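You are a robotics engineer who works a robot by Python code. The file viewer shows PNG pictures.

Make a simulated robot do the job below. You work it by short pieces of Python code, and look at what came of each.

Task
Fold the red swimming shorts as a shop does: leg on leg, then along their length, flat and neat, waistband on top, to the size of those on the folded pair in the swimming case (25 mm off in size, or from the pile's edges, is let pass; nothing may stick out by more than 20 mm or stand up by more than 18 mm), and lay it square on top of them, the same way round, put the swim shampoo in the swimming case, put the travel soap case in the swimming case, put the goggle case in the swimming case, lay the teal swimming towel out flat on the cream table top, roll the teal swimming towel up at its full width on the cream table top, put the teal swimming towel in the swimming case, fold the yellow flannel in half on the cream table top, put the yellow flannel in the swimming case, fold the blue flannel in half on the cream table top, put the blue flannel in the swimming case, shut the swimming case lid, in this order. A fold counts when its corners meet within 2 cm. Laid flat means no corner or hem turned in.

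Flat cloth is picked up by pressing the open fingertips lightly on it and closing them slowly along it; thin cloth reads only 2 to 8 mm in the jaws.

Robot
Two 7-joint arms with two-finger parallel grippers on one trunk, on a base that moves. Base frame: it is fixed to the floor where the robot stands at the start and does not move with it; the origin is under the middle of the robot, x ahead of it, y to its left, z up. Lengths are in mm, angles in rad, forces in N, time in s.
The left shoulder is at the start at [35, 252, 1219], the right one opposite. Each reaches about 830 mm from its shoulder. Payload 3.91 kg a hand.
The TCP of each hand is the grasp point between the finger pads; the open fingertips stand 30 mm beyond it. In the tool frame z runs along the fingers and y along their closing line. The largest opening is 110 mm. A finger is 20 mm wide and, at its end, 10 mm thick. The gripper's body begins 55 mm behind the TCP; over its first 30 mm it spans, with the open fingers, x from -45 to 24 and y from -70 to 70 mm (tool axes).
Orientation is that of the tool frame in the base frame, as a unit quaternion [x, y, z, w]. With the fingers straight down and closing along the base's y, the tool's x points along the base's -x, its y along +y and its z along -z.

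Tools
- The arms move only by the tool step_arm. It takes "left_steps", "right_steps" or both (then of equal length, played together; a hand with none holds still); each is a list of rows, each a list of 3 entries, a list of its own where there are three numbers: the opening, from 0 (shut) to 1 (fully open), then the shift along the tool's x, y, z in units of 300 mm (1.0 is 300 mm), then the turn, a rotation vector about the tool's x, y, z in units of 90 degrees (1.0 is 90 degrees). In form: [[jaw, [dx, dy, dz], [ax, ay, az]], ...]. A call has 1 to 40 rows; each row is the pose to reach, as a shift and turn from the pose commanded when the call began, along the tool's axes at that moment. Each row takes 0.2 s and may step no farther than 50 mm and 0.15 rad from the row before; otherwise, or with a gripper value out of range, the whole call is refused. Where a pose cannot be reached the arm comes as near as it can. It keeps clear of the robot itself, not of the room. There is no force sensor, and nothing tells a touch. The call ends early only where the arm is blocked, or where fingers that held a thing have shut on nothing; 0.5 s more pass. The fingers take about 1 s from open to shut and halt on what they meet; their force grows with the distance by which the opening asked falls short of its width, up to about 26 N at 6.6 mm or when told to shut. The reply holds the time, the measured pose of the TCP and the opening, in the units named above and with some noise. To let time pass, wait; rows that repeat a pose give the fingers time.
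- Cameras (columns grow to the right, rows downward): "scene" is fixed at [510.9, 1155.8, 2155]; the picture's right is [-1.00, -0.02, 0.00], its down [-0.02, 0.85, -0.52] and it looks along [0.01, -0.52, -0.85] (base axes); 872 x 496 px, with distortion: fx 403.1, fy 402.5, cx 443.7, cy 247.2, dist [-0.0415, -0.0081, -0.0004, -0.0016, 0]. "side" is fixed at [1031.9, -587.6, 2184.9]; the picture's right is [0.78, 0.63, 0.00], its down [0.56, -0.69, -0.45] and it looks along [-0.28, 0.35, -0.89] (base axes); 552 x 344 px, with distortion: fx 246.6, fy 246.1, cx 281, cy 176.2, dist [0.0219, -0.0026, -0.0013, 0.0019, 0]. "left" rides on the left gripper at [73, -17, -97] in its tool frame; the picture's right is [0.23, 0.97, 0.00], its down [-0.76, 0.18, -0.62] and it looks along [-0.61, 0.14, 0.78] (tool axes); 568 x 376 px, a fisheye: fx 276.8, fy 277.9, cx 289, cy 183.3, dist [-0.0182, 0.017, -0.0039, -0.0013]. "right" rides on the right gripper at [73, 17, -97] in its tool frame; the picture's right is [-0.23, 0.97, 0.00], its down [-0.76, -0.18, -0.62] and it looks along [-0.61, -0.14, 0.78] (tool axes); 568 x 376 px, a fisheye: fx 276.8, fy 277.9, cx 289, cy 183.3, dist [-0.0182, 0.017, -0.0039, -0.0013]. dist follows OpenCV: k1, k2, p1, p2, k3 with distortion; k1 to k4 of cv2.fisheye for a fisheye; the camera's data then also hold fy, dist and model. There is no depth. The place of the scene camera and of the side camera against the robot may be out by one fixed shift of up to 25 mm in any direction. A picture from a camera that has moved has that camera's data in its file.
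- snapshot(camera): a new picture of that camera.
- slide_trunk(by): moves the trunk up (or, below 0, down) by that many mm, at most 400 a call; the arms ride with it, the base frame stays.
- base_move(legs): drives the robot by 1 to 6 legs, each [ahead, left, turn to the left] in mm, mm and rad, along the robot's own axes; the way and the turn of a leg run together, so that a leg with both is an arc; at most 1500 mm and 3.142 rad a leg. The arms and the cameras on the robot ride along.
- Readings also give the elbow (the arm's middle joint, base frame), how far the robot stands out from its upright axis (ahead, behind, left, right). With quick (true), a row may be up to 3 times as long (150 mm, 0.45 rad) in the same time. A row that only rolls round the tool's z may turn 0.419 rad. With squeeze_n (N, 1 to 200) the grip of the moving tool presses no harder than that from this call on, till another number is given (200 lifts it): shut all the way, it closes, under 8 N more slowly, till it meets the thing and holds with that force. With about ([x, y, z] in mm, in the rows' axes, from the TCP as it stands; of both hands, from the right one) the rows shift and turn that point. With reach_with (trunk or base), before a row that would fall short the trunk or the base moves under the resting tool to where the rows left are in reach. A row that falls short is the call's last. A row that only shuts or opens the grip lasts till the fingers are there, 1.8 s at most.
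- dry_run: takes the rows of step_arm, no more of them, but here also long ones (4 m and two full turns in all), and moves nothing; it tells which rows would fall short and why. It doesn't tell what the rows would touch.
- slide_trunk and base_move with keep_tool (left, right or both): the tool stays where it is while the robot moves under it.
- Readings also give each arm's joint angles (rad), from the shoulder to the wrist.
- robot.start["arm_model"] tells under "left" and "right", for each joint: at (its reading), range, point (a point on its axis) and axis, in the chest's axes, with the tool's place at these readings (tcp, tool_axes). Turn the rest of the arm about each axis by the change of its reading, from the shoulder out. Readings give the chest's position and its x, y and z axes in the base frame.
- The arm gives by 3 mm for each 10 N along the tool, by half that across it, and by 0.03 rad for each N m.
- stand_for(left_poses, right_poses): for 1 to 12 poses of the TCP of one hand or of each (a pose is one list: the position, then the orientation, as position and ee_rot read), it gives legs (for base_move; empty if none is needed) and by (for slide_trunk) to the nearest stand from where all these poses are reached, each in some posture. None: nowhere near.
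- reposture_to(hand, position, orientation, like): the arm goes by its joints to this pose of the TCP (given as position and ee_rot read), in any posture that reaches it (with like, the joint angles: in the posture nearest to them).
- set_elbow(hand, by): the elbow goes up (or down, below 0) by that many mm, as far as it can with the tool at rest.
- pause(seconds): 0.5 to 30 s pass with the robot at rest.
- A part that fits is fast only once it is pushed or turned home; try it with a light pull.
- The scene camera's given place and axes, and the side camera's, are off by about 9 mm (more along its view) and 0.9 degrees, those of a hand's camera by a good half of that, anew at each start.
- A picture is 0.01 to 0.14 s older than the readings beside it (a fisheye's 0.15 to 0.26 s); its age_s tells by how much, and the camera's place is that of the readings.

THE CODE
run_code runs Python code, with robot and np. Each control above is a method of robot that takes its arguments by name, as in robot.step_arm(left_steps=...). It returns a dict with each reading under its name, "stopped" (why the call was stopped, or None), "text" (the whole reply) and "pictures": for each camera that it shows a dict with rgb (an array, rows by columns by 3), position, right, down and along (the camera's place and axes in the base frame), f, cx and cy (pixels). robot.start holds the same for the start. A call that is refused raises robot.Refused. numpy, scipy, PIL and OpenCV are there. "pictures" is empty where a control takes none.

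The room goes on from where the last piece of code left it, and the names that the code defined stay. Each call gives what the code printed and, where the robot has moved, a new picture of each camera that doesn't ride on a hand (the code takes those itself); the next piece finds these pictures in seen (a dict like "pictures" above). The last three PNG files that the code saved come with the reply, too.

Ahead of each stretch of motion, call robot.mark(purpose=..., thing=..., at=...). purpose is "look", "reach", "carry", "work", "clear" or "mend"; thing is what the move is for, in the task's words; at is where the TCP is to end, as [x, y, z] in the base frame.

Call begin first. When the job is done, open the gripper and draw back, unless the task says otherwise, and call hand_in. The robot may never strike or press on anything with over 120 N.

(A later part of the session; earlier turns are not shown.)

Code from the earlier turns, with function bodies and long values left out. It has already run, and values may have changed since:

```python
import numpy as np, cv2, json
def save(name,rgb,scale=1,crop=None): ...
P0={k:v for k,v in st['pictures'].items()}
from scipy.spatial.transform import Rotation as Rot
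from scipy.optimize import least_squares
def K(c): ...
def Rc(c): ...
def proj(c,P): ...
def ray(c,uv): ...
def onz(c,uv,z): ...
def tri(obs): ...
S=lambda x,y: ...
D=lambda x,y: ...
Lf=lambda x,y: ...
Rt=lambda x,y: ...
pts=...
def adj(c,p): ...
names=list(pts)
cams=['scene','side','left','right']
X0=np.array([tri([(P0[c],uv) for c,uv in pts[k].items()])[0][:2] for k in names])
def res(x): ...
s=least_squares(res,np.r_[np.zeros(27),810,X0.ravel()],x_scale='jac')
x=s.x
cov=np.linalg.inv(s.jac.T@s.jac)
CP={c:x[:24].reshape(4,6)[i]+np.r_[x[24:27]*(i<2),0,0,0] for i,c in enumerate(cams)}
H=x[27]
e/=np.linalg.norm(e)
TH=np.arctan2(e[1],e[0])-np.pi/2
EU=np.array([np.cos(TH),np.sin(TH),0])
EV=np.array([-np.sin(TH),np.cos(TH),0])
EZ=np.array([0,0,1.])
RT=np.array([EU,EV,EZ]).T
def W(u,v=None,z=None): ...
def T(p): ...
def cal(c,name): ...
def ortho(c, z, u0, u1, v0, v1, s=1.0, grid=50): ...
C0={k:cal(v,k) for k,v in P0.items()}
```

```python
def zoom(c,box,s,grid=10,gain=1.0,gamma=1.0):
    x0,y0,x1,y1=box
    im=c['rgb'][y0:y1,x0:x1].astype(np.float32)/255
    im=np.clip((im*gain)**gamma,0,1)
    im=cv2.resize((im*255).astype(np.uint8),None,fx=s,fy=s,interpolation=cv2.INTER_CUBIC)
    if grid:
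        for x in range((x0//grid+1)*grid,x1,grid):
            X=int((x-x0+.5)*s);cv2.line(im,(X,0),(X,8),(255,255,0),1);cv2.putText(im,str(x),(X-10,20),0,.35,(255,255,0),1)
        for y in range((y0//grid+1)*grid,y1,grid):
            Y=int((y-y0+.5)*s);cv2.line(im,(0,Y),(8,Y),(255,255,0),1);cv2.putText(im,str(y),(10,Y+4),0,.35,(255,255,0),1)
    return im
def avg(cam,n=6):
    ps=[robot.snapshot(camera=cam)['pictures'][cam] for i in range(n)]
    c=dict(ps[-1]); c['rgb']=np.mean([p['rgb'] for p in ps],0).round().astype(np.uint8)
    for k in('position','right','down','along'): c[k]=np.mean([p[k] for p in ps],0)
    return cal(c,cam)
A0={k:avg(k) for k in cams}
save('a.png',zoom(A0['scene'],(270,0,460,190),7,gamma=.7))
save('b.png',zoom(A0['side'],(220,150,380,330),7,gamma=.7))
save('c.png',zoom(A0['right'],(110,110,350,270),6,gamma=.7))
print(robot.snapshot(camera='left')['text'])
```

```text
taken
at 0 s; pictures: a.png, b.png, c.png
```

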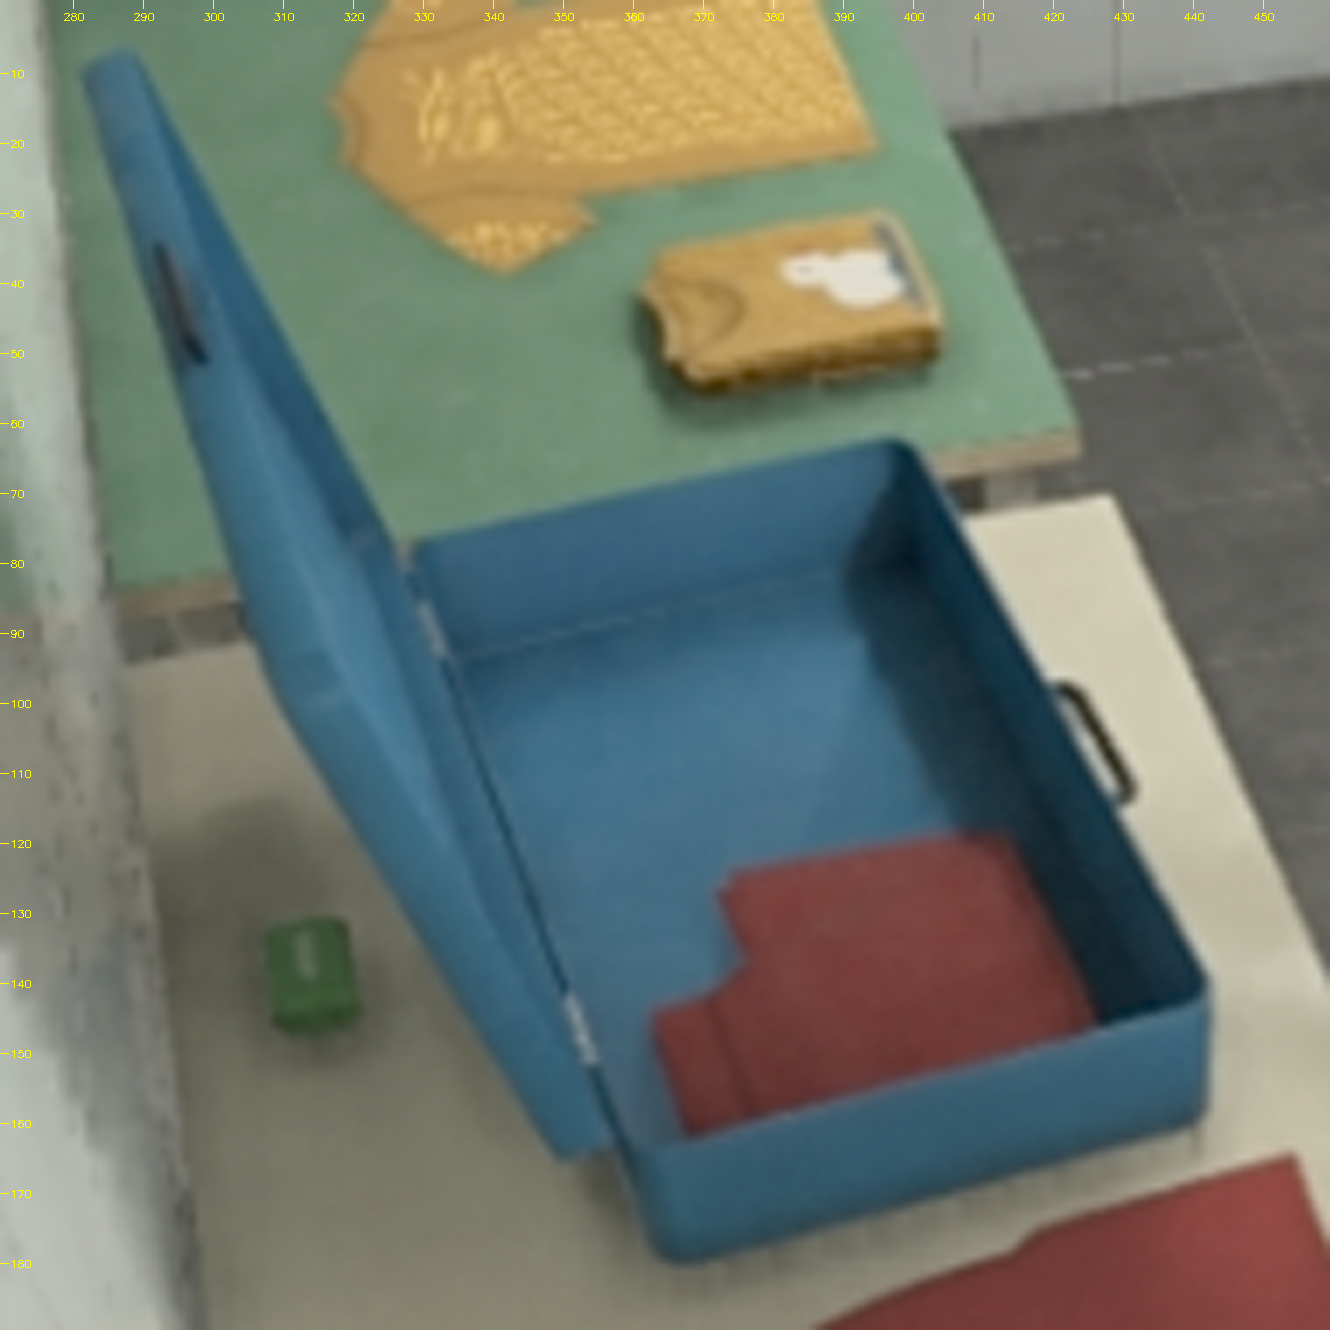

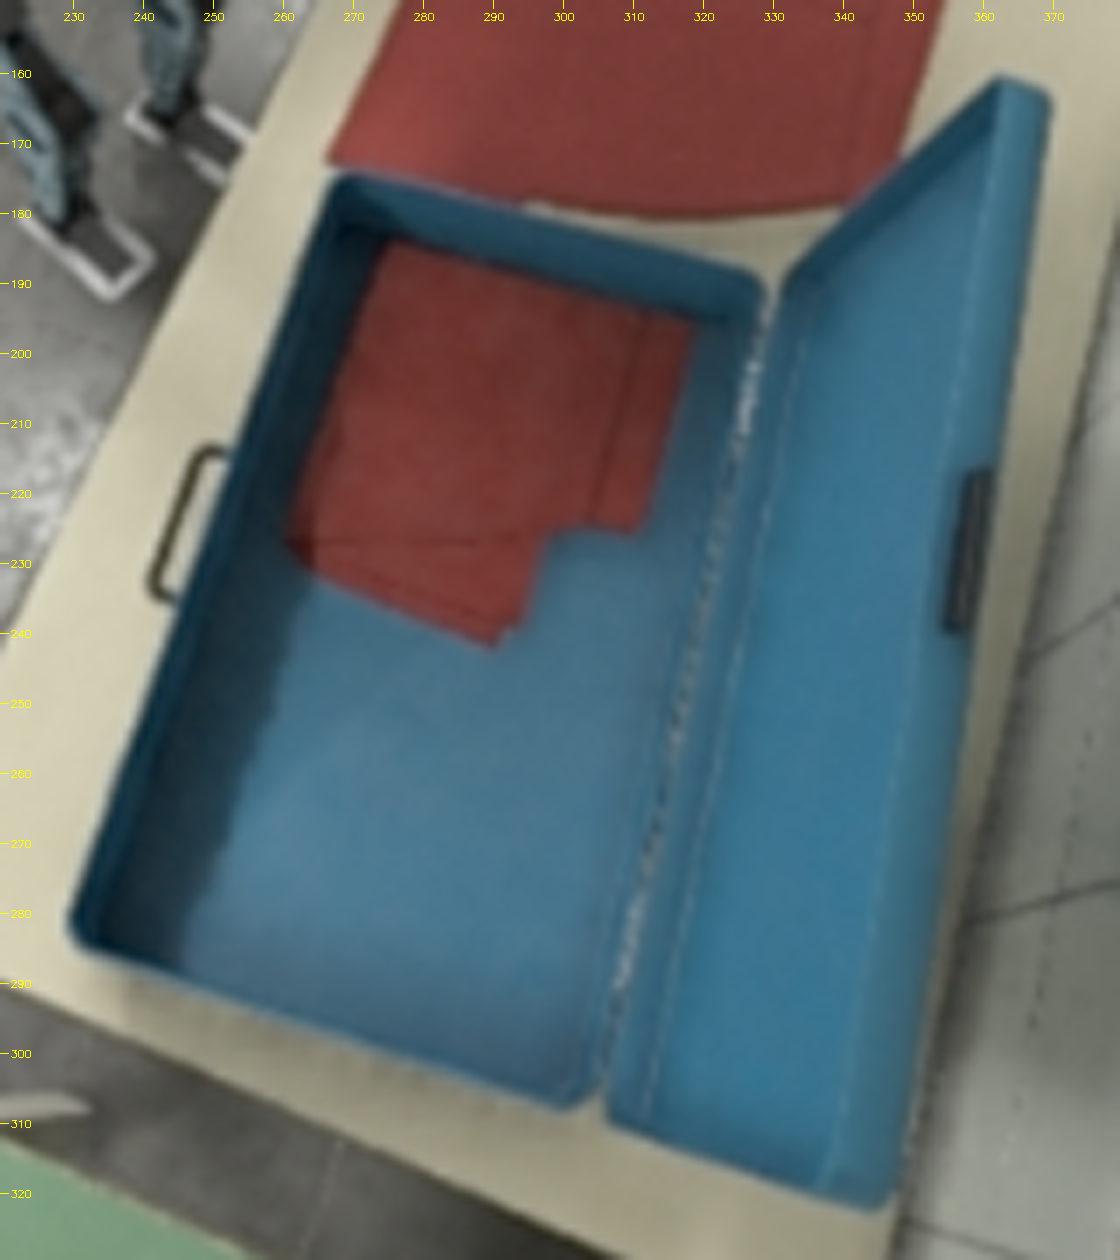

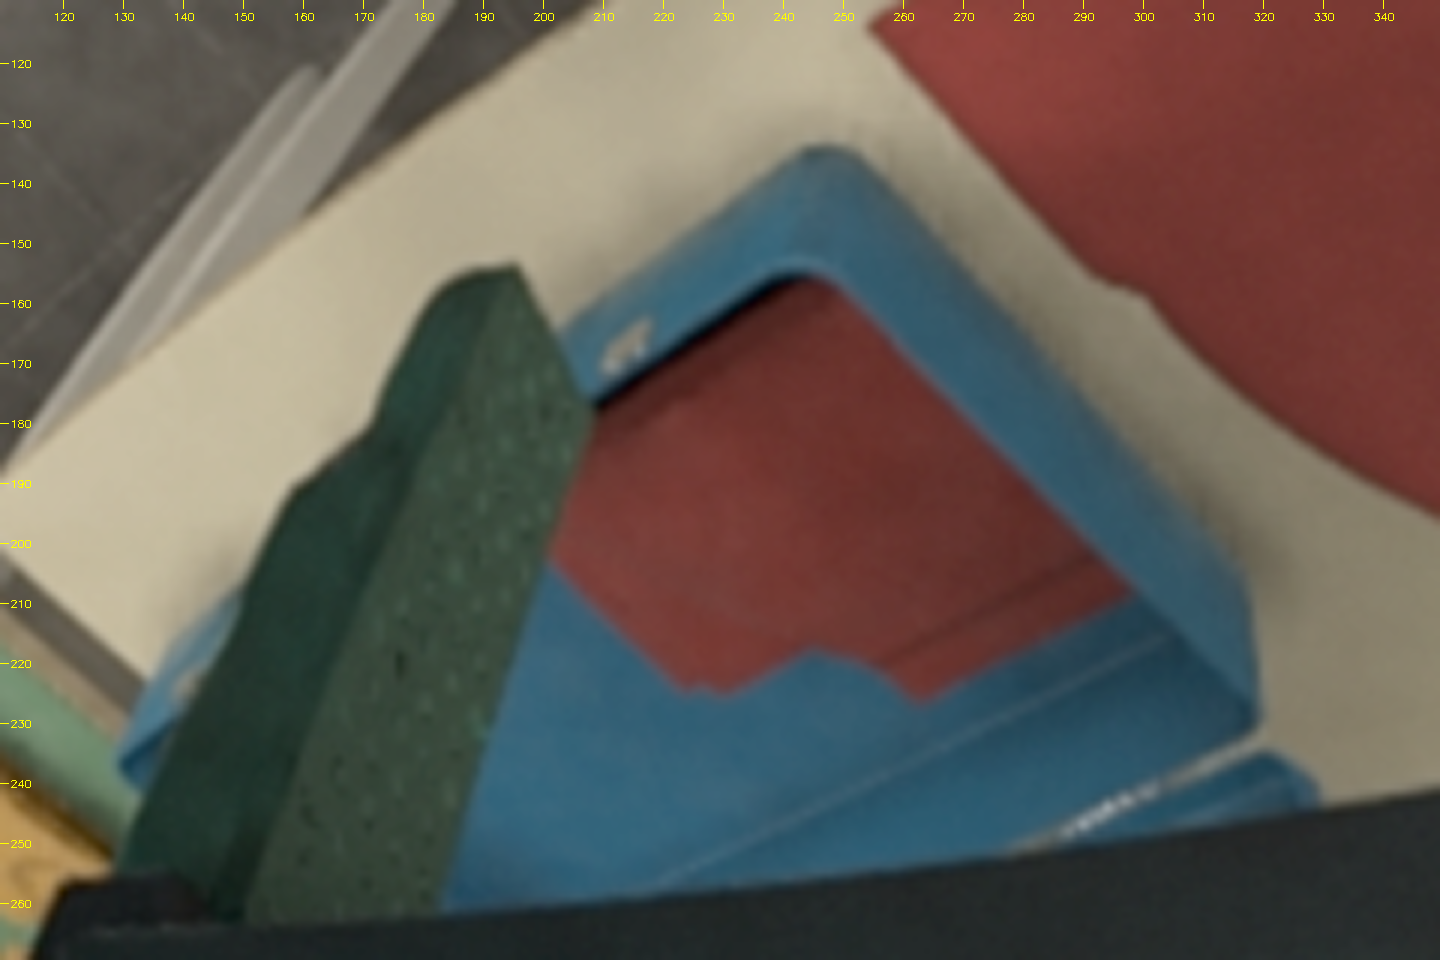

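```python
zs=lambda X,Y:np.array([X/7-.5+270,Y/7-.5+0])
zd=lambda X,Y:np.array([X/7-.5+220,Y/7-.5+150])
zr=lambda X,Y:np.array([X/6-.5+110,Y/6-.5+110])
def t3(**o):
    p,e=tri([(A0[c],uv) for c,uv in o.items()]); return T(p),e
print('hingeL',t3(scene=zs(581,1028),side=zd(746,400),right=zr(1110,812)))
print('hingeR',t3(scene=zs(432,628),side=zd(625,968)))
print('lidtabL',t3(scene=zs(200,360),side=zd(983,470)))
print('lidtabR',t3(scene=zs(160,247),side=zd(955,632)))
print('handleL',t3(scene=zs(1130,797),side=zd(205,452)))
print('handleR',t3(scene=zs(1070,688),side=zd(153,593)))
print('pile waist R',t3(scene=zs(651,1015),side=zd(640,532),right=zr(922,704)))
print('pile hem R',t3(scene=zs(718,890),side=zd(497,648),right=zr(688,692)))
print('pile fold R',t3(scene=zs(1005,830),side=zd(287,542)))
# case model: origin = hinge line middle (u,v), yaw, L, D, h, lid angle, lid thick
def caseP(p,a,b,z):  # a: toward the back from hinge line (negative inside), b: to the left
    c,s=np.cos(p[2]),np.sin(p[2]); return np.array([p[0]+c*a-s*b,p[1]+s*a+c*b,z])
def lidP(p,r,b,t):   # r along lid from hinge, t thickness outward
    an=p[6]; return caseP(p,-r*np.cos(an)+t*np.sin(an),b,H+p[5]+r*np.sin(an)+t*np.cos(an))
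def edges(p):
    L,Dp,h,t=p[3]/2,p[4],H+p[5],p[7]
    E=dict(rimF=(caseP(p,-Dp,L,h),caseP(p,-Dp,-L,h)),rimB=(caseP(p,0,L,h),caseP(p,0,-L,h)),
    rimL=(caseP(p,0,L,h),caseP(p,-Dp,L,h)),rimR=(caseP(p,0,-L,h),caseP(p,-Dp,-L,h)),
    botL=(caseP(p,0,L,H),caseP(p,-Dp,L,H)),botF=(caseP(p,-Dp,L,H),caseP(p,-Dp,-L,H)),
    lidF=(lidP(p,Dp,L,0),lidP(p,Dp,-L,0)),lidFo=(lidP(p,Dp,L,t),lidP(p,Dp,-L,t)),
    lidL=(lidP(p,0,L,0),lidP(p,Dp,L,0)),lidLo=(lidP(p,0,L,t),lidP(p,Dp,L,t)),
    lidR=(lidP(p,0,-L,0),lidP(p,Dp,-L,0)),lidRo=(lidP(p,0,-L,t),lidP(p,Dp,-L,t)))
    return E
ob=[('scene','rimF',zs(925,465)),('scene','rimF',zs(1200,965)),('scene','rimR',zs(450,537)),('scene','rimR',zs(860,442)),('scene','rimL',zs(700,1135)),('scene','rimL',zs(1160,1008)),
('scene','botL',zs(720,1258)),('scene','botL',zs(1170,1130)),('scene','rimB',zs(480,760)),('scene','rimB',zs(560,970)),('scene','lidLo',zs(320,780)),('scene','lidLo',zs(530,1120)),('scene','lidFo',zs(100,130)),('scene','lidFo',zs(235,590)),('scene','lidR',zs(170,115)),('scene','lidR',zs(370,490)),
('side','rimF',zd(318,215)),('side','rimF',zd(80,880)),('side','rimL',zd(390,175)),('side','rimL',zd(720,265)),('side','rimR',zd(130,965)),('side','rimR',zd(530,1100)),('side','rimB',zd(720,520)),('side','rimB',zd(650,850)),('side','lidL',zd(810,245)),('side','lidL',zd(980,95)),('side','lidFo',zd(1045,160)),('side','lidFo',zd(910,1100)),('side','lidR',zd(650,1138)),('side','lidR',zd(800,1190)),('side','lidF',zd(990,170)),('side','lidF',zd(850,1050)),
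('right','rimL',zr(880,330)),('right','rimL',zr(1220,675)),('right','rimF',zr(620,390)),('right','rimF',zr(760,285)),('right','botF',zr(600,302)),('right','botF',zr(780,170)),('right','botL',zr(900,200)),('right','botL',zr(1210,535))]
def rs(p):
    E=edges(p);r=[]
    for c,e,uv in ob:
        a,b=W(np.array(E[e]));n=np.cross(a-A0[c]['position'],b-A0[c]['position']);n/=np.linalg.norm(n)
        r.append(ray(A0[c],uv)[0]@n*A0[c]['f'])
    return np.array(r)
s=least_squares(rs,[860,-570,.07,580,360,120,1.8,40],loss='soft_l1');CASE=s.x
print([round(float(v),3) for v in CASE],np.degrees(CASE[[2,6]]),rs(CASE))
for k,v in edges(CASE).items():print(k,*v)
```

```text
hingeL (array([ 852.3, -380. ,  914.3]), [0.4, 0.6, 0.7])
hingeR (array([ 886.2, -793.3,  907.5]), [0.5, 0.5])
lidtabL (array([ 963.1, -526. , 1280.2]), [0.1, 0.1])
lidtabR (array([ 969.7, -618.8, 1290.7]), [0.8, 0.9])
handleL (array([ 463.9, -552.1,  860.5]), [0.2, 0.2])
handleR (array([ 474. , -669.2,  862.9]), [0.3, 0.3])
pile waist R (array([ 806.9, -480.2,  821.1]), [0.4, 0.4, 0.2])
pile hem R (array([ 735.6, -605. ,  808. ]), [1.8, 1.3, 1.2])
pile fold R (array([ 544.7, -587.2,  821.9]), [0.1, 0.0])
[868.862, -578.409, 0.08, 614.558, 366.199, 104.942, 1.789, 35.014] [  4.6 102.5] [-0.3  0.2  0.6  0.1  0.  -0.6  0.3 -0.2 -0.6 -0.2 -0.2 -0.8  0.1 -0.4 -0.3 -0.8  0.5  0.6  0.6 -0.4  0.3 -0.1  0.7  0.5 -0.2  0.5  0.6  0.8  0.   0.5  0.
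  0.  -0.5  0.4 -1.1 -0.2  0.5  0.5 -0.2  0.7]
rimF [ 479.4 -301.3  913.7] [ 528.3 -913.9  913.7]
rimB [ 844.4 -272.1  913.7] [ 893.3 -884.7  913.7]
rimL [ 844.4 -272.1  913.7] [ 479.4 -301.3  913.7]
rimR [ 893.3 -884.7  913.7] [ 528.3 -913.9  913.7]
botL [ 844.4 -272.1  808.7] [ 479.4 -301.3  808.7]
botF [ 479.4 -301.3  808.7] [ 528.3 -913.9  808.7]
lidF [ 923.4 -265.8 1271.2] [ 972.3 -878.4 1271.2]
lidFo [ 957.5 -263.1 1263.6] [1006.4 -875.7 1263.6]
lidL [ 844.4 -272.1  913.7] [ 923.4 -265.8 1271.2]
lidLo [ 878.5 -269.4  906.1] [ 957.5 -263.1 1263.6]
lidR [ 893.3 -884.7  913.7] [ 972.3 -878.4 1271.2]
lidRo [ 927.4 -882.   906.1] [1006.4 -875.7 1263.6]
at 0 s; pictures: none, as the robot has not moved
```

```python
save('a.png',zoom(A0['scene'],(490,0,730,320),4,grid=20,gamma=.7))
save('b.png',zoom(A0['side'],(140,0,300,200),6,grid=20,gamma=.7))
def Rtool(yaw=0,tu=0,tv=0):
    # fingers down; yaw 0: closing along v, camera toward the robot. tu>0: fingers point away (+u); tv>0: fingers point left (+v). degrees, table frame
    R0=np.diag([-1.,1,-1])
    return RT@Rot.from_rotvec(np.radians([tv,-tu,0])).as_matrix()@Rot.from_euler('z',yaw,degrees=True).as_matrix()@R0
def pose(p,R): return [*map(float,W(p)),*map(float,Rot.from_matrix(R).as_quat())]
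z=H+30
for L_,R_ in [([pose([900,240,z],Rtool())],None),([pose([900,240,z],Rtool()),pose([900,-120,z],Rtool())],[pose([465,365,z],Rtool()),pose([465,-240,z],Rtool())]),
 ([pose([900,240,z],Rtool(0,25)),pose([900,-120,z],Rtool(0,25))],[pose([465,365,z],Rtool()),pose([465,-240,z],Rtool())]),
 ([pose([465,365,z],Rtool()),pose([465,-240,z],Rtool())],[pose([900,240,z],Rtool(0,25)),pose([900,-120,z],Rtool(0,25))]),
 ([pose([1020,750,z],Rtool())],None),([pose([1020,750,z],Rtool(0,30))],None),([pose([1020,750,z],Rtool(0,50))],None),([pose([1020,-565,z],Rtool(-90,0,-60))],None)]:
    kw={}
    if L_:kw['left_poses']=L_
    if R_:kw['right_poses']=R_
    o=robot.stand_for(**kw);print(o['text'])
```

```text
legs: [[225.0, 150.0, 0.0]]
by: -100.0
legs: None
by: None
legs: None
by: None
legs: None
by: None
legs: [[150.0, 525.0, 0.0], [0.0, 0.0, -0.262]]
by: 0.0
legs: [[150.0, 525.0, 0.0], [0.0, 0.0, -0.262]]
by: 0.0
legs: [[150.0, 450.0, 0.0]]
by: -100.0
legs: [[375.0, -450.0, 0.0], [0.0, 0.0, -0.524]]
by: -100.0
at 0 s; pictures: scene, side, a.png, b.png
```

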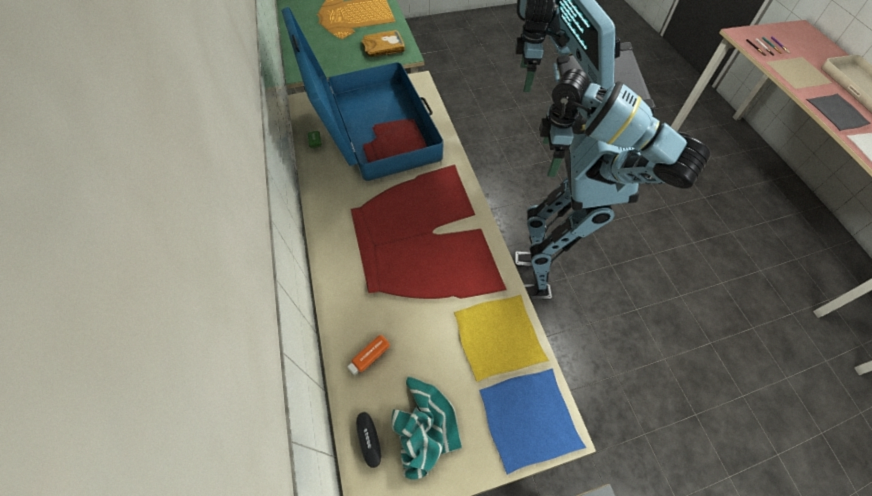

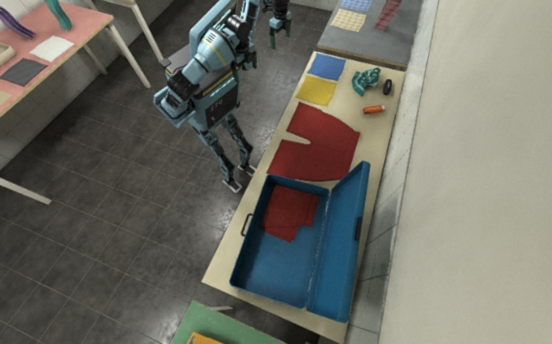

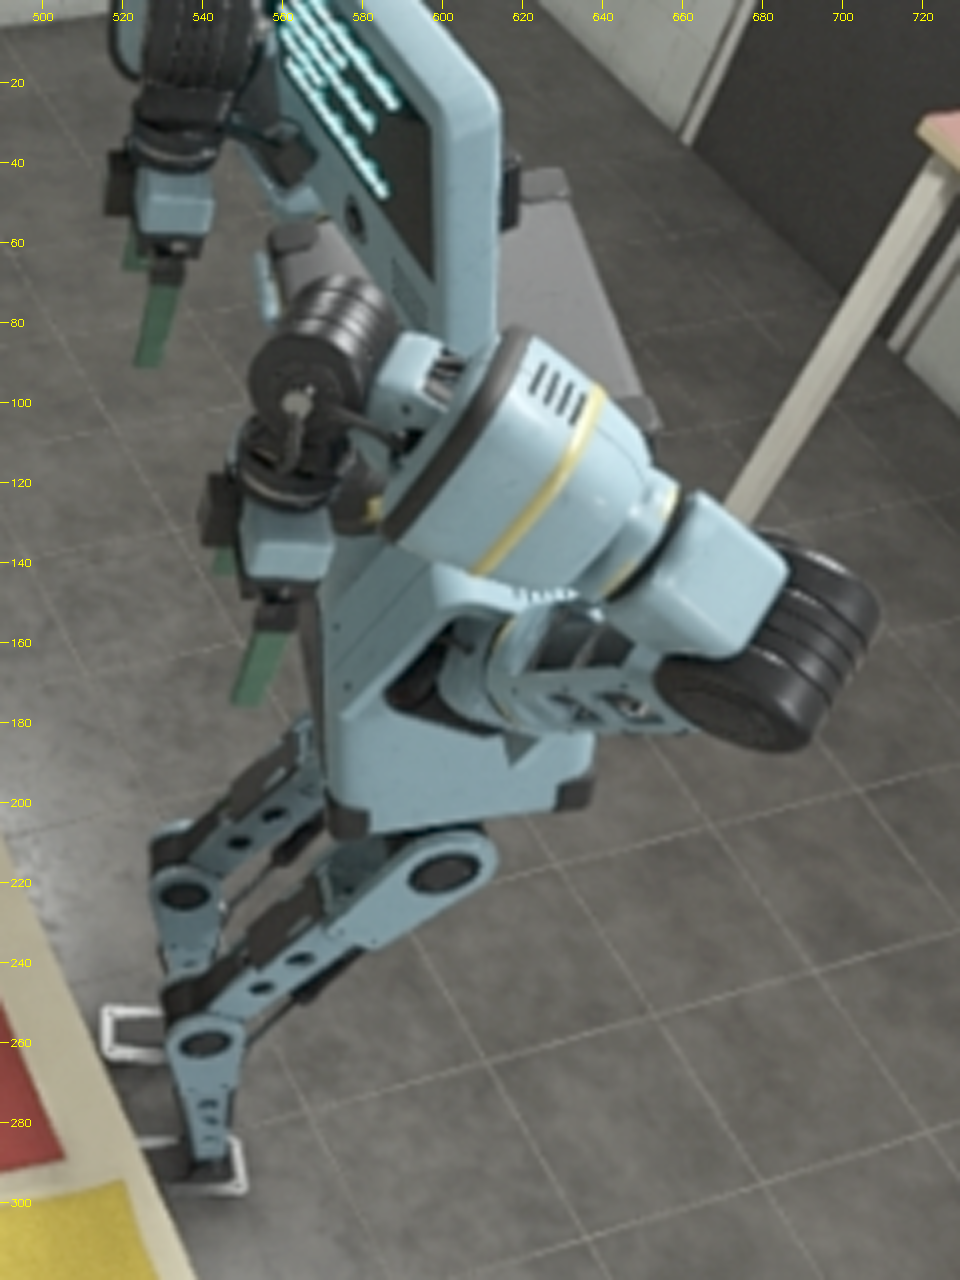

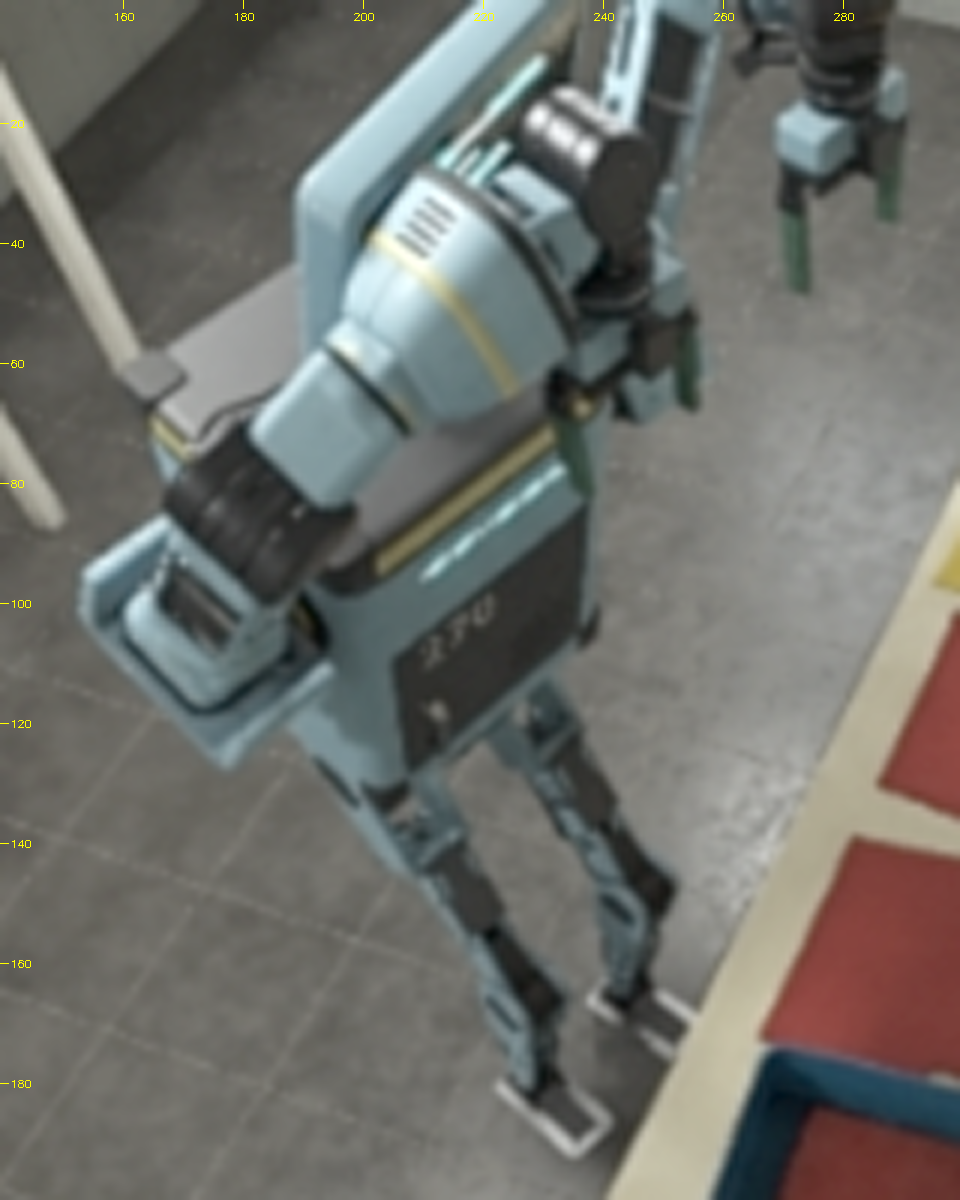

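```python
zs=lambda X,Y:np.array([X/4-.5+490,Y/4-.5+0])
zd=lambda X,Y:np.array([X/6-.5+140,Y/6-.5+0])
def b3(**o):
    p,e=tri([(A0[c],uv) for c,uv in o.items()]); return p,e
print('chest front bottom left',b3(scene=zs(333,835),side=zd(592,640)))
print('knee L',b3(scene=zs(165,1005),side=zd(670,890)))
print('knee R',b3(scene=zs(152,850),side=zd(555,1005)))
print('toe R',b3(scene=zs(103,1035),side=zd(592,1140)))
print('L fingertip',b3(scene=zs(245,705),side=zd(890,220)))
print('R fingertip',b3(scene=zs(147,367),side=zd(688,410)))
print('chest top back right',b3(scene=zs(565,172),side=zd(122,372)))
print('chest top front right',b3(scene=zs(272,235),side=zd(340,590)))
for nm,uv in [('front bottom L',zs(333,835)),('back bottom L',zs(590,805)),('hip',zs(442,872)),('knee',zs(205,1043))]:
    d=ray(A0['scene'],uv)[0];o=A0['scene']['position']
    print(nm,[o+d*(y-o[1])/d[1] for y in (130,160,190)])
```

```text
chest front bottom left (array([ 23. , 157.4, 864.2]), [0.3, 0.2])
knee L (array([113. , 122.1, 471.5]), [0.1, 0.0])
knee R (array([ 113.8, -109. ,  472.5]), [0.6, 0.4])
toe R (array([  90.3, -112.9,   -0. ]), [1.3, 0.8])
L fingertip (array([ 251.7,  413.8, 1330.4]), [0.7, 0.3])
R fingertip (array([ 295.5,   97.6, 1354.3]), [0.5, 0.3])
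chest top back right (array([ -78.9, -165.2, 1369.1]), [1.0, 0.7])
chest top front right (array([ 152.5, -177.2, 1289.4]), [1.4, 1.0])
front bottom L [array([ 10.2, 130. , 828.3]), array([ 25.3, 160. , 867.1]), array([ 40.4, 190. , 905.8])]
back bottom L [array([-230.6,  130. ,  891.5]), array([-208.3,  160. ,  928.4]), array([-186. ,  190. ,  965.3])]
hip [array([-122. ,  130. ,  771.4]), array([-102.9,  160. ,  811.8]), array([-83.9, 190. , 852.2])]
knee [array([ 49. , 130. , 397.3]), array([ 63. , 160. , 448.8]), array([ 76.9, 190. , 500.4])]
at 0 s; pictures: none, as the robot has not moved
```

```python
AM=robot.start['arm_model']
def fk(h,q,full=False):
    m=AM[h];R=np.eye(3);t=np.zeros(3);J=[];AX=[]
    for i in range(7):
        p=np.array(m['point'][i]);a=np.array(m['axis'][i]);a=a/np.linalg.norm(a)
        J.append(R@p+t);AX.append(R@a)
        th=q[i]-m['at'][i];Kx=np.array([[0,-a[2],a[1]],[a[2],0,-a[0]],[-a[1],a[0],0]])
        Ri=np.eye(3)+np.sin(th)*Kx+(1-np.cos(th))*Kx@Kx
        t=R@(p-Ri@p)+t;R=R@Ri
    P=R@np.array(m['tcp'])+t;Rt_=R@np.array(m['tool_axes']).T
    return (P,Rt_,np.array(J),np.array(AX)) if full else (P,Rt_)
def chest(bu,bv,hd,dz=0,tilt=16.6,cx=16):
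    Rz=Rot.from_euler('z',hd,degrees=True).as_matrix()
    return W([bu,bv,0])+RT@Rz@np.array([cx,0,1224.3+dz]), RT@Rz@Rot.from_euler('y',tilt,degrees=True).as_matrix()
def ik(h,ch,p,R,q0,it=150,mar=0.03):
    pc=ch[1].T@(W(p)-ch[0]);Rc_=ch[1].T@R;q=np.array(q0,float);rg=np.array(AM[h]['range']);mid=rg.mean(1);hw=(rg[:,1]-rg[:,0])/2
    for k in range(it):
        P,Rq,J,AX=fk(h,q,True)
        e=np.r_[(pc-P)/300,Rot.from_matrix(Rc_@Rq.T).as_rotvec()]
        if np.linalg.norm(e)<1e-3: break
        Jm=np.vstack([np.cross(AX,P-J).T/300,AX.T])
        Ji=Jm.T@np.linalg.inv(Jm@Jm.T+2e-3*np.eye(6))
        dq=Ji@e-(np.eye(7)-Ji@Jm)@(((q-mid)/hw)**5)*0.1*(k<it-30)
        dq*=min(1,0.3/np.abs(dq).max());q=np.clip(q+dq,rg[:,0]+mar,rg[:,1]-mar)
    return q,np.linalg.norm(e[:3])*300+np.linalg.norm(e[3:])*100,T(J@ch[1].T+ch[0])
def sols(h,ch,p,R,n=20,seed=0):
    rng=np.random.default_rng(seed);rg=np.array(AM[h]['range']);out=[]
    for i in range(n):
        q,e,J=ik(h,ch,p,R,rng.uniform(rg[:,0],rg[:,1]),100)
        if e<2: out.append((q,J))
    return out
np.set_printoptions(precision=2,suppress=True,linewidth=170)
for h in('left','right'):
    P,R,J,AX=fk(h,np.zeros(7),True);print(h,P,R,J,AX,sep='\n')
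ch=chest(270,200,-5)
for h,p,R in [('left',[900,240,z],Rtool(0,10)),('right',[460,365,z],Rtool(30))]:
    print(h)
    for q,J in sols(h,ch,p,R):print(q,J[3].round(),J[5].round())
    print('from now',ik(h,ch,p,R,AM[h]['at'])[:2])
```

```text
left
[  19.99  251.99 -829.91]
[[-1.  0. -0.]
 [ 0.  1. -0.]
 [ 0. -0. -1.]]
[[  20.    182.      0.  ]
 [  20.    252.      0.  ]
 [  19.95  252.01  -99.83]
 [  50.01  251.97 -332.79]
 [  20.04  251.98 -431.1 ]
 [  20.02  251.99 -639.95]
 [  20.05  251.97 -694.97]]
[[ 0. -1.  0.]
 [ 1.  0.  0.]
 [ 0.  0.  1.]
 [-0. -1.  0.]
 [ 0.  0.  1.]
 [-0. -1.  0.]
 [ 0.  0.  1.]]
right
[  19.83 -251.92 -829.96]
[[-1.  0. -0.]
 [ 0.  1.  0.]
 [ 0. -0. -1.]]
[[  20.   -182.      0.  ]
 [  20.   -252.      0.  ]
 [  20.   -251.97  -99.84]
 [  49.9  -251.97 -332.76]
 [  19.82 -252.   -431.14]
 [  19.84 -252.04 -639.98]
 [  19.81 -251.98 -694.98]]
[[ 0. -1.  0.]
 [-1.  0.  0.]
 [-0.  0. -1.]
 [-0. -1.  0.]
 [-0. -0. -1.]
 [-0. -1. -0.]
 [-0.  0. -1.]]
left
[ 1.26  0.03 -0.86  0.83 -2.56  1.44 -2.48] [ 611.  411. 1047.] [ 867.  240. 1026.]
[ 1.44  0.12 -1.35  0.83 -2.12  1.29 -2.33] [ 634.  433. 1088.] [ 867.  240. 1026.]
[ 1.58  0.13 -1.71  0.83 -1.8   1.14 -2.27] [ 647.  433. 1123.] [ 867.  240. 1026.]
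[ 1.12 -0.32  0.07  0.83  2.83  1.5  -2.89] [ 570.  324. 1026.] [ 867.  240. 1026.]
[ 1.51  0.13 -1.53  0.83  1.18 -1.22  0.85] [ 641.  435. 1105.] [ 867.  240. 1026.]
[ 1.83 -0.   -2.41  0.83 -1.1   0.84 -2.31] [ 656.  398. 1186.] [ 867.  240. 1026.]
[ 1.23  0.01 -0.76  0.83  0.49 -1.46  0.62] [ 606.  404. 1040.] [ 867.  240. 1026.]
[ 1.11 -0.28 -0.02  0.83 -0.23 -1.51  0.29] [ 573.  333. 1023.] [ 867.  240. 1026.]
[ 1.61  0.12 -1.79  0.83 -1.73  1.11 -2.26] [ 649.  432. 1130.] [ 867.  240. 1026.]
from now (array([-1.12,  2.54,  1.  ,  1.23,  1.58, -0.9 ,  1.15]), np.float64(295.86404667433555))
right
[ 0.95 -0.32 -1.59  1.58 -2.45  1.82 -1.96] [481.  61. 976.] [ 460.  365. 1029.]
[ 1.21 -0.34 -1.77  1.58 -2.18  1.62 -1.78] [ 533.   65. 1031.] [ 460.  365. 1029.]
[ 0.95 -0.32 -1.59  1.58  0.69 -1.82  1.18] [481.  61. 976.] [ 460.  365. 1029.]
[ 0.97 -0.32 -1.6   1.58  0.71 -1.8   1.2 ] [486.  61. 980.] [ 460.  365. 1029.]
[ 0.97 -0.32 -1.6   1.58  0.71 -1.8   1.2 ] [486.  61. 980.] [ 460.  365. 1029.]
[ 1.33 -0.37 -1.85  1.58  1.08 -1.52  1.43] [ 549.   71. 1059.] [ 460.  365. 1029.]
[ 1.19 -0.34 -1.76  1.58 -2.2   1.64 -1.79] [ 529.   64. 1026.] [ 460.  365. 1029.]
from now (array([ 1.34, -0.37, -1.86,  1.58, -2.05,  1.51, -1.71]), np.float64(2.347893005803966))
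at 0 s; pictures: none, as the robot has not moved
```

```python
from scipy.spatial.transform import Slerp
ST={'last':robot.start}
CMD={}
def meas(h,o=None):
    o=o or ST['last'];return T(np.array(o[h+'_position'])),Rot.from_quat(o[h+'_ee_rot']).as_matrix()
def sync(h=None,keepjaw=True):
    for k in ([h] if h else ['left','right']):
        p,R=meas(k);j=CMD[k][2] if k in CMD else ST['last'][k+'_opening'];CMD[k]=(p,R,j)
sync()
def curchest():
    o=ST['last'];return np.array(o['chest position']),np.array(o['chest axes']).T
def basepose():
    x,y,a=ST['last']['robot x, y, heading'];p=T([x,y,0]);return np.array([p[0],p[1],np.degrees(a-TH)])
def rep(o=None):
    o=o or ST['last']
    print('t',o['time'],'stopped:',o['stopped'],'base',basepose().round(1),'chest z',o['chest position'][2])
    for h in('left','right'):
        p,R=meas(h,o);c=CMD[h]
        print(' ',h,p.round(1),'err',(p-c[0]).round(1),'rot',round(float(np.degrees(Rot.from_matrix(R@c[1].T).magnitude())),1),'jaw',o[h+'_opening'],'q',np.array(o[h+'_joint angles']),'elb',T(o[h+'_elbow']).round())
def upd(o):
    m=dict(ST['last']);m.update(o);ST['last']=m;return o
def plan(L=None,R=None,v=45,w=0.14,blend=40,ease=True,jv=None,start=None):
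    start=start or CMD
    hs={h:x for h,x in(('left',L),('right',R)) if x}
    n=len(next(iter(hs.values())));Wp={}
    for h,x in hs.items():
        a=[start[h]]
        for wp in x:
            wp=list(wp)+[None]*(3-len(wp))
            a.append(tuple(a[-1][i] if wp[i] is None else (np.array(wp[i],float) if i<2 else wp[i]) for i in range(3)))
        Wp[h]=a
    vs=np.broadcast_to(v,n)
    cost=[max(max(np.linalg.norm(a[i+1][0]-a[i][0])/vs[i],Rot.from_matrix(a[i+1][1]@a[i][1].T).magnitude()/w,abs(a[i+1][2]-a[i][2])/(jv or 22),1e-3) for a in Wp.values()) for i in range(n)]
    s=np.r_[0,np.cumsum(cost)]
    def lin(h,t):
        i=min(max(np.searchsorted(s,t,'right')-1,0),n-1);f=np.clip((t-s[i])/cost[i],0,1);a,b=Wp[h][i],Wp[h][i+1]
        return a[0]+(b[0]-a[0])*f,Rot.from_rotvec(Rot.from_matrix(b[1]@a[1].T).as_rotvec()*f).as_matrix()@a[1],a[2]+(b[2]-a[2])*f
    def at(h,t):
        for i in range(1,n):
            r0=min(blend/vs[i-1],cost[i-1]*.5);r1=min(blend/vs[i],cost[i]*.5);r=min(r0,r1)
            if blend and abs(t-s[i])<r:
                f=(t-s[i]+r)/(2*r);a,b,c=lin(h,s[i]-r),lin(h,s[i]),lin(h,s[i]+r);m=lin(h,t)
                return (1-f)**2*a[0]+2*f*(1-f)*b[0]+f*f*c[0],m[1],m[2]
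        return lin(h,t)
    S_=s[-1];N=max(1,int(np.ceil(S_)))
    wt=np.ones(N)
    if ease and S_>1.5:
        N=int(np.ceil(S_+1.0));wt=np.ones(N);wt[0]=.55;wt[-1]=.45
    ts=np.cumsum(wt)/wt.sum()*S_
    return {h:[at(h,t) for t in ts] for h in hs}
def torows(c,ps):
    return [[float(np.clip(j/110,0,1)),[float(x) for x in c[1].T@W(p-c[0])/300],[float(x) for x in Rot.from_matrix(c[1].T@R).as_rotvec()/(np.pi/2)]] for p,R,j in ps]
def play(pl,dry=False,quiet=False,**kw):
    n=len(next(iter(pl.values())))
    if dry:
        idx=np.unique(np.linspace(0,n-1,min(n,40)).round().astype(int))
        o=robot.dry_run(**{h+'_steps':torows(CMD[h],[x[i] for i in idx]) for h,x in pl.items()});print('DRY',n,'rows:',o['text']);return o
    k=int(np.ceil(n/40));m=int(np.ceil(n/k))
    for i in range(0,n,m):
        o=upd(robot.step_arm(**{h+'_steps':torows(CMD[h],x[i:i+m]) for h,x in pl.items()},**kw))
        for h,x in pl.items(): CMD[h]=x[i:i+m][-1]
        if o['stopped']:
            print(o['text']);rep()
            for h in pl: sync(h)
            raise RuntimeError('stopped: '+str(o['stopped']))
    if not quiet: rep()
    return o
def move(L=None,R=None,dry=False,quiet=False,kw={},**k): return play(plan(L,R,**k),dry,quiet,**kw)
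def mark(purpose,thing,p): robot.mark(purpose=purpose,thing=thing,at=[float(round(x,1)) for x in W(p)])
def drive(u,v,hd,keep=None,via=None):
    legs=[];b=basepose()
    for tu,tv,th in (via or [])+[(u,v,hd)]:
        a=np.radians(b[2]);d=np.array([tu-b[0],tv-b[1]]);d=np.array([d[0]*np.cos(a)+d[1]*np.sin(a),-d[0]*np.sin(a)+d[1]*np.cos(a)]);t=np.radians(th-b[2])
        if abs(t)>1e-4:
            M=np.array([[np.sin(t),np.cos(t)-1],[1-np.cos(t),np.sin(t)]])/t;d=np.linalg.solve(M,d)
        legs.append([float(d[0]),float(d[1]),float(t)]);b=np.array([tu,tv,th])
    o=upd(robot.base_move(legs=legs,**({'keep_tool':keep} if keep else {})))
    if o['stopped']:print(o['text'])
    sync();rep();return o
QN=np.array([1.3,0.3,-1.2,1.2,1.0,-1.3,0.8])
def test(h,ch,p,R,q0=QN):
    q,e,J=ik(h,ch,p,R,q0);return f"{h} e={e:.0f} q={q} elb={J[3].round()} reach={np.linalg.norm(J[5]-J[1]):.0f}"
for bu,v0,hd,Dd in[(260,230,0,320),(280,230,0,320),(270,220,-6,300)]:
    print(bu,v0,hd,Dd)
    c0,c1=chest(bu,v0,hd),chest(bu,v0-Dd,hd)
    print(test('left',c0,[895,230,z],Rtool(0,0)));print(test('right',c0,[462,355,z],Rtool(30)))
    print(test('left',c0,[885,210,z+90],Rtool(0,10)));print(test('right',c0,[470,220,z+220],Rtool(0)))
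    print(test('left',c1,[895,-105,z],Rtool(0,20)));print(test('right',c1,[462,-230,z],Rtool(-30)))
```

```text
260 230 0 320
left e=38 q=[ 1.53 -0.35 -1.25  0.06  1.1  -1.28  0.43] elb=[ 595.  383. 1110.] reach=640
right e=0 q=[ 1.09 -0.14 -1.63  1.76  0.83 -1.76  1.34] elb=[528.  56. 992.] reach=454
left e=0 q=[ 1.57 -0.17 -1.24  0.62  0.99 -1.42  0.75] elb=[ 608.  398. 1137.] reach=628
right e=0 q=[ 1.59  0.1  -1.29  2.36  1.56 -1.94  2.22] elb=[ 619.  -27. 1139.] reach=300
left e=0 q=[ 1.42 -0.17 -1.3   0.58  0.8  -1.14  0.82] elb=[ 591.   77. 1088.] reach=631
right e=0 q=[ 0.82  0.7  -1.38  2.44  0.67 -1.79  2.08] elb=[ 438. -535.  986.] reach=276
280 230 0 320
left e=20 q=[ 1.53 -0.36 -1.25  0.06  1.1  -1.28  0.44] elb=[ 614.  380. 1109.] reach=640
right e=0 q=[ 1.07 -0.16 -1.66  1.79  0.81 -1.78  1.38] elb=[541.  59. 986.] reach=447
left e=0 q=[ 1.54 -0.09 -1.25  0.83  0.97 -1.48  0.86] elb=[ 630.  425. 1123.] reach=610
right e=0 q=[ 1.62  0.07 -1.32  2.4   1.58 -1.9   2.3 ] elb=[ 642.  -16. 1148.] reach=289
left e=0 q=[ 1.39 -0.08 -1.32  0.79  0.76 -1.21  0.92] elb=[ 612.  105. 1075.] reach=614
right e=0 q=[ 0.79  0.7  -1.41  2.48  0.62 -1.8   2.11] elb=[ 450. -535.  981.] reach=265
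270 220 -6 300
left e=0 q=[ 1.48 -0.11 -1.22  0.37  1.08 -1.36  0.58] elb=[ 631.  370. 1107.] reach=640
right e=0 q=[ 1.09 -0.25 -1.68  1.69  0.83 -1.74  1.28] elb=[512.  52. 996.] reach=470
left e=0 q=[ 1.51  0.11 -1.23  1.01  0.98 -1.52  0.93] elb=[ 647.  441. 1113.] reach=590
right e=0 q=[ 1.6  -0.01 -1.32  2.29  1.54 -1.93  2.16] elb=[ 604.  -37. 1141.] reach=320
left e=0 q=[ 1.38  0.04 -1.3   0.9   0.75 -1.24  0.99] elb=[ 627.  122. 1070.] reach=603
right e=0 q=[ 0.86  0.67 -1.4   2.42  0.68 -1.79  2.  ] elb=[ 413. -532.  985.] reach=284
at 0 s; pictures: none, as the robot has not moved
```

```python
mark('reach','red swimming shorts',[890,232,H+30])
drive(265,250,-8)
ch=curchest()
tL=([885,232,z+90],Rtool(0,12));tR=([470,345,z+70],Rtool(25))
QL=ik('left',ch,*tL,np.array([1.5,0.3,-1.5,1.0,1.2,-1.3,0.8]));QR=ik('right',ch,*tR,QN)
print(QL,QR,sep='\n')
for h,q1 in(('left',QL[0]),('right',QR[0])):
    q0=np.array(ST['last'][h+'_joint angles'])
    for f in np.linspace(0,1,7):
        P,R,J,AX=fk(h,q0+(q1-q0)*f,True);print(h,T(ch[1]@P+ch[0]).round(),T(ch[1]@J[3]+ch[0]).round(),T(ch[1]@J[5]+ch[0]).round())
```

```text
t 4.5 stopped: None base [259.3 245.9  -7.6] chest z 1224.1
  left [ 562.3  562.2 1369.8] err [0. 0. 0.] rot 0.0 jaw 110.0 q [ 0.6   2.4   0.32  1.92  2.58 -1.8   0.47] elb [ 313.  717. 1466.]
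  right [ 563.9  250.8 1393.4] err [0. 0. 0.] rot 0.0 jaw 110.0 q [ 2.68  0.05 -1.39  1.35 -0.78  1.9  -1.63] elb [ 489.  -24. 1465.]
(array([ 1.63,  0.16, -1.48,  1.04,  1.16, -1.39,  1.03]), np.float64(0.02409505479311585), array([[ 322.61,  425.24, 1218.29],
       [ 332.02,  494.6 , 1218.26],
       [ 429.09,  497.64, 1195.17],
       [ 656.96,  474.68, 1142.99],
       [ 733.88,  407.92, 1129.27],
       [ 845.49,  232.02, 1114.52],
       [ 856.95,  231.98, 1060.7 ]]))
(array([ 1.22, -0.19, -1.58,  1.89,  0.99, -1.86,  1.42]), np.float64(0.11362850709966953), array([[ 273.68,   64.55, 1218.43],
       [ 264.27,   -4.81, 1218.46],
       [ 344.55,    3.11, 1159.64],
       [ 531.26,   51.26, 1025.59],
       [ 527.13,  153.26, 1038.27],
       [ 470.07,  344.88, 1098.63],
       [ 470.02,  344.85, 1043.63]]))
left [ 562.  563. 1370.] [ 313.  718. 1466.] [ 563.  563. 1560.]
left [ 628.  674. 1316.] [ 332.  796. 1362.] [ 602.  729. 1496.]
left [ 706.  716. 1198.] [ 388.  822. 1250.] [ 675.  805. 1363.]
left [ 786.  660. 1066.] [ 472.  792. 1160.] [ 772.  761. 1226.]
left [845. 529. 968.] [ 561.  713. 1112.] [ 853.  616. 1136.]
left [874. 374. 922.] [ 630.  601. 1110.] [ 881.  422. 1106.]
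left [885. 232. 929.] [ 657.  475. 1143.] [ 845.  232. 1115.]
right [ 564.  251. 1394.] [ 489.  -24. 1465.] [ 565.  251. 1584.]
right [ 545.  373. 1339.] [ 543.  -17. 1402.] [ 620.  271. 1481.]
right [ 559.  458. 1337.] [ 580.   -9. 1329.] [ 641.  290. 1375.]
right [ 629.  498. 1291.] [ 597.    3. 1249.] [ 630.  308. 1276.]
right [ 668.  493. 1152.] [ 594.   16. 1169.] [ 592.  324. 1194.]
right [603. 440. 989.] [ 571.   33. 1093.] [ 536.  337. 1133.]
right [470. 345. 909.] [ 531.   51. 1026.] [ 470.  345. 1099.]
at 5 s; pictures: scene, side
```

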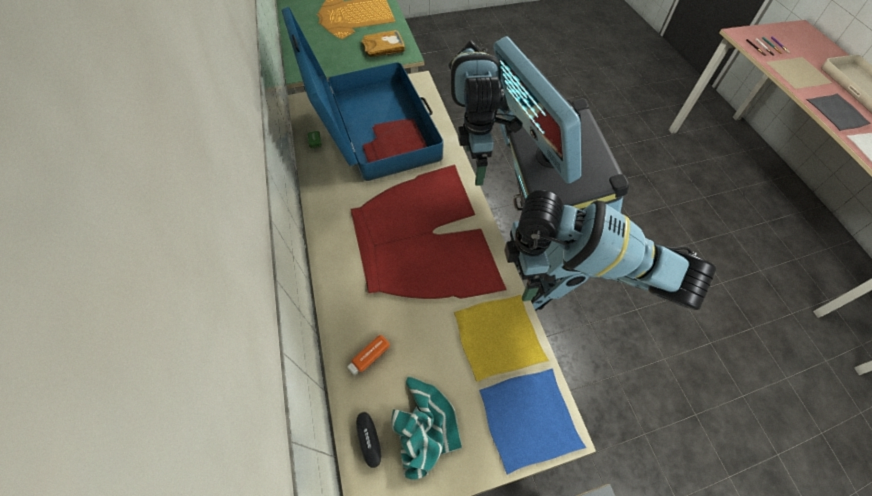

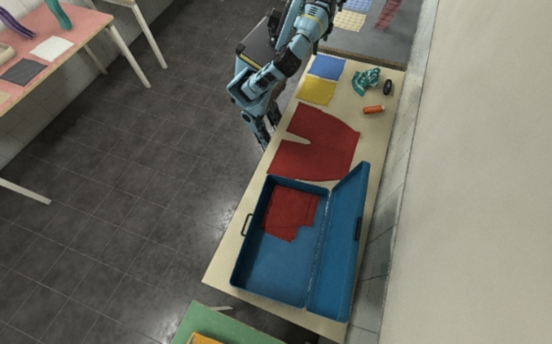

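```python
def rawavg(cam,n=4):
    ps=[robot.snapshot(camera=cam)['pictures'][cam] for i in range(n)]
    c=dict(ps[-1]); c['rgb']=np.mean([p['rgb'] for p in ps],0).round().astype(np.uint8)
    for k in('position','right','down','along'): c[k]=np.mean([p[k] for p in ps],0)
    return c
P1={k:rawavg(k) for k in('left','right')}
save('a.png',np.vstack([P1['left']['rgb'],P1['right']['rgb']]),2)
move(L=[(*tL,40)],R=[(*tR,40)],dry=True)
```

```text
DRY 16 rows: left hand would fall short: row 12, 13, 14, 15, 16 (row 12: joint 1, 2 at its end (1 is at the shoulder); short by 34.0 mm and 0.017 rad; another posture of the arm reaches the last pose; with reach_with the robot looks for a place from which the rows are in reach)
right hand would fall short: row 7, 8, 9, 10, 11, 12, 13, 14, 15, 16 (row 7: the arm would meet the robot's body; short by 25.0 mm and 0.035 rad; another posture of the arm reaches the last pose; with reach_with the robot looks for a place from which the rows are in reach)
at 5 s; pictures: scene, side, a.png
```

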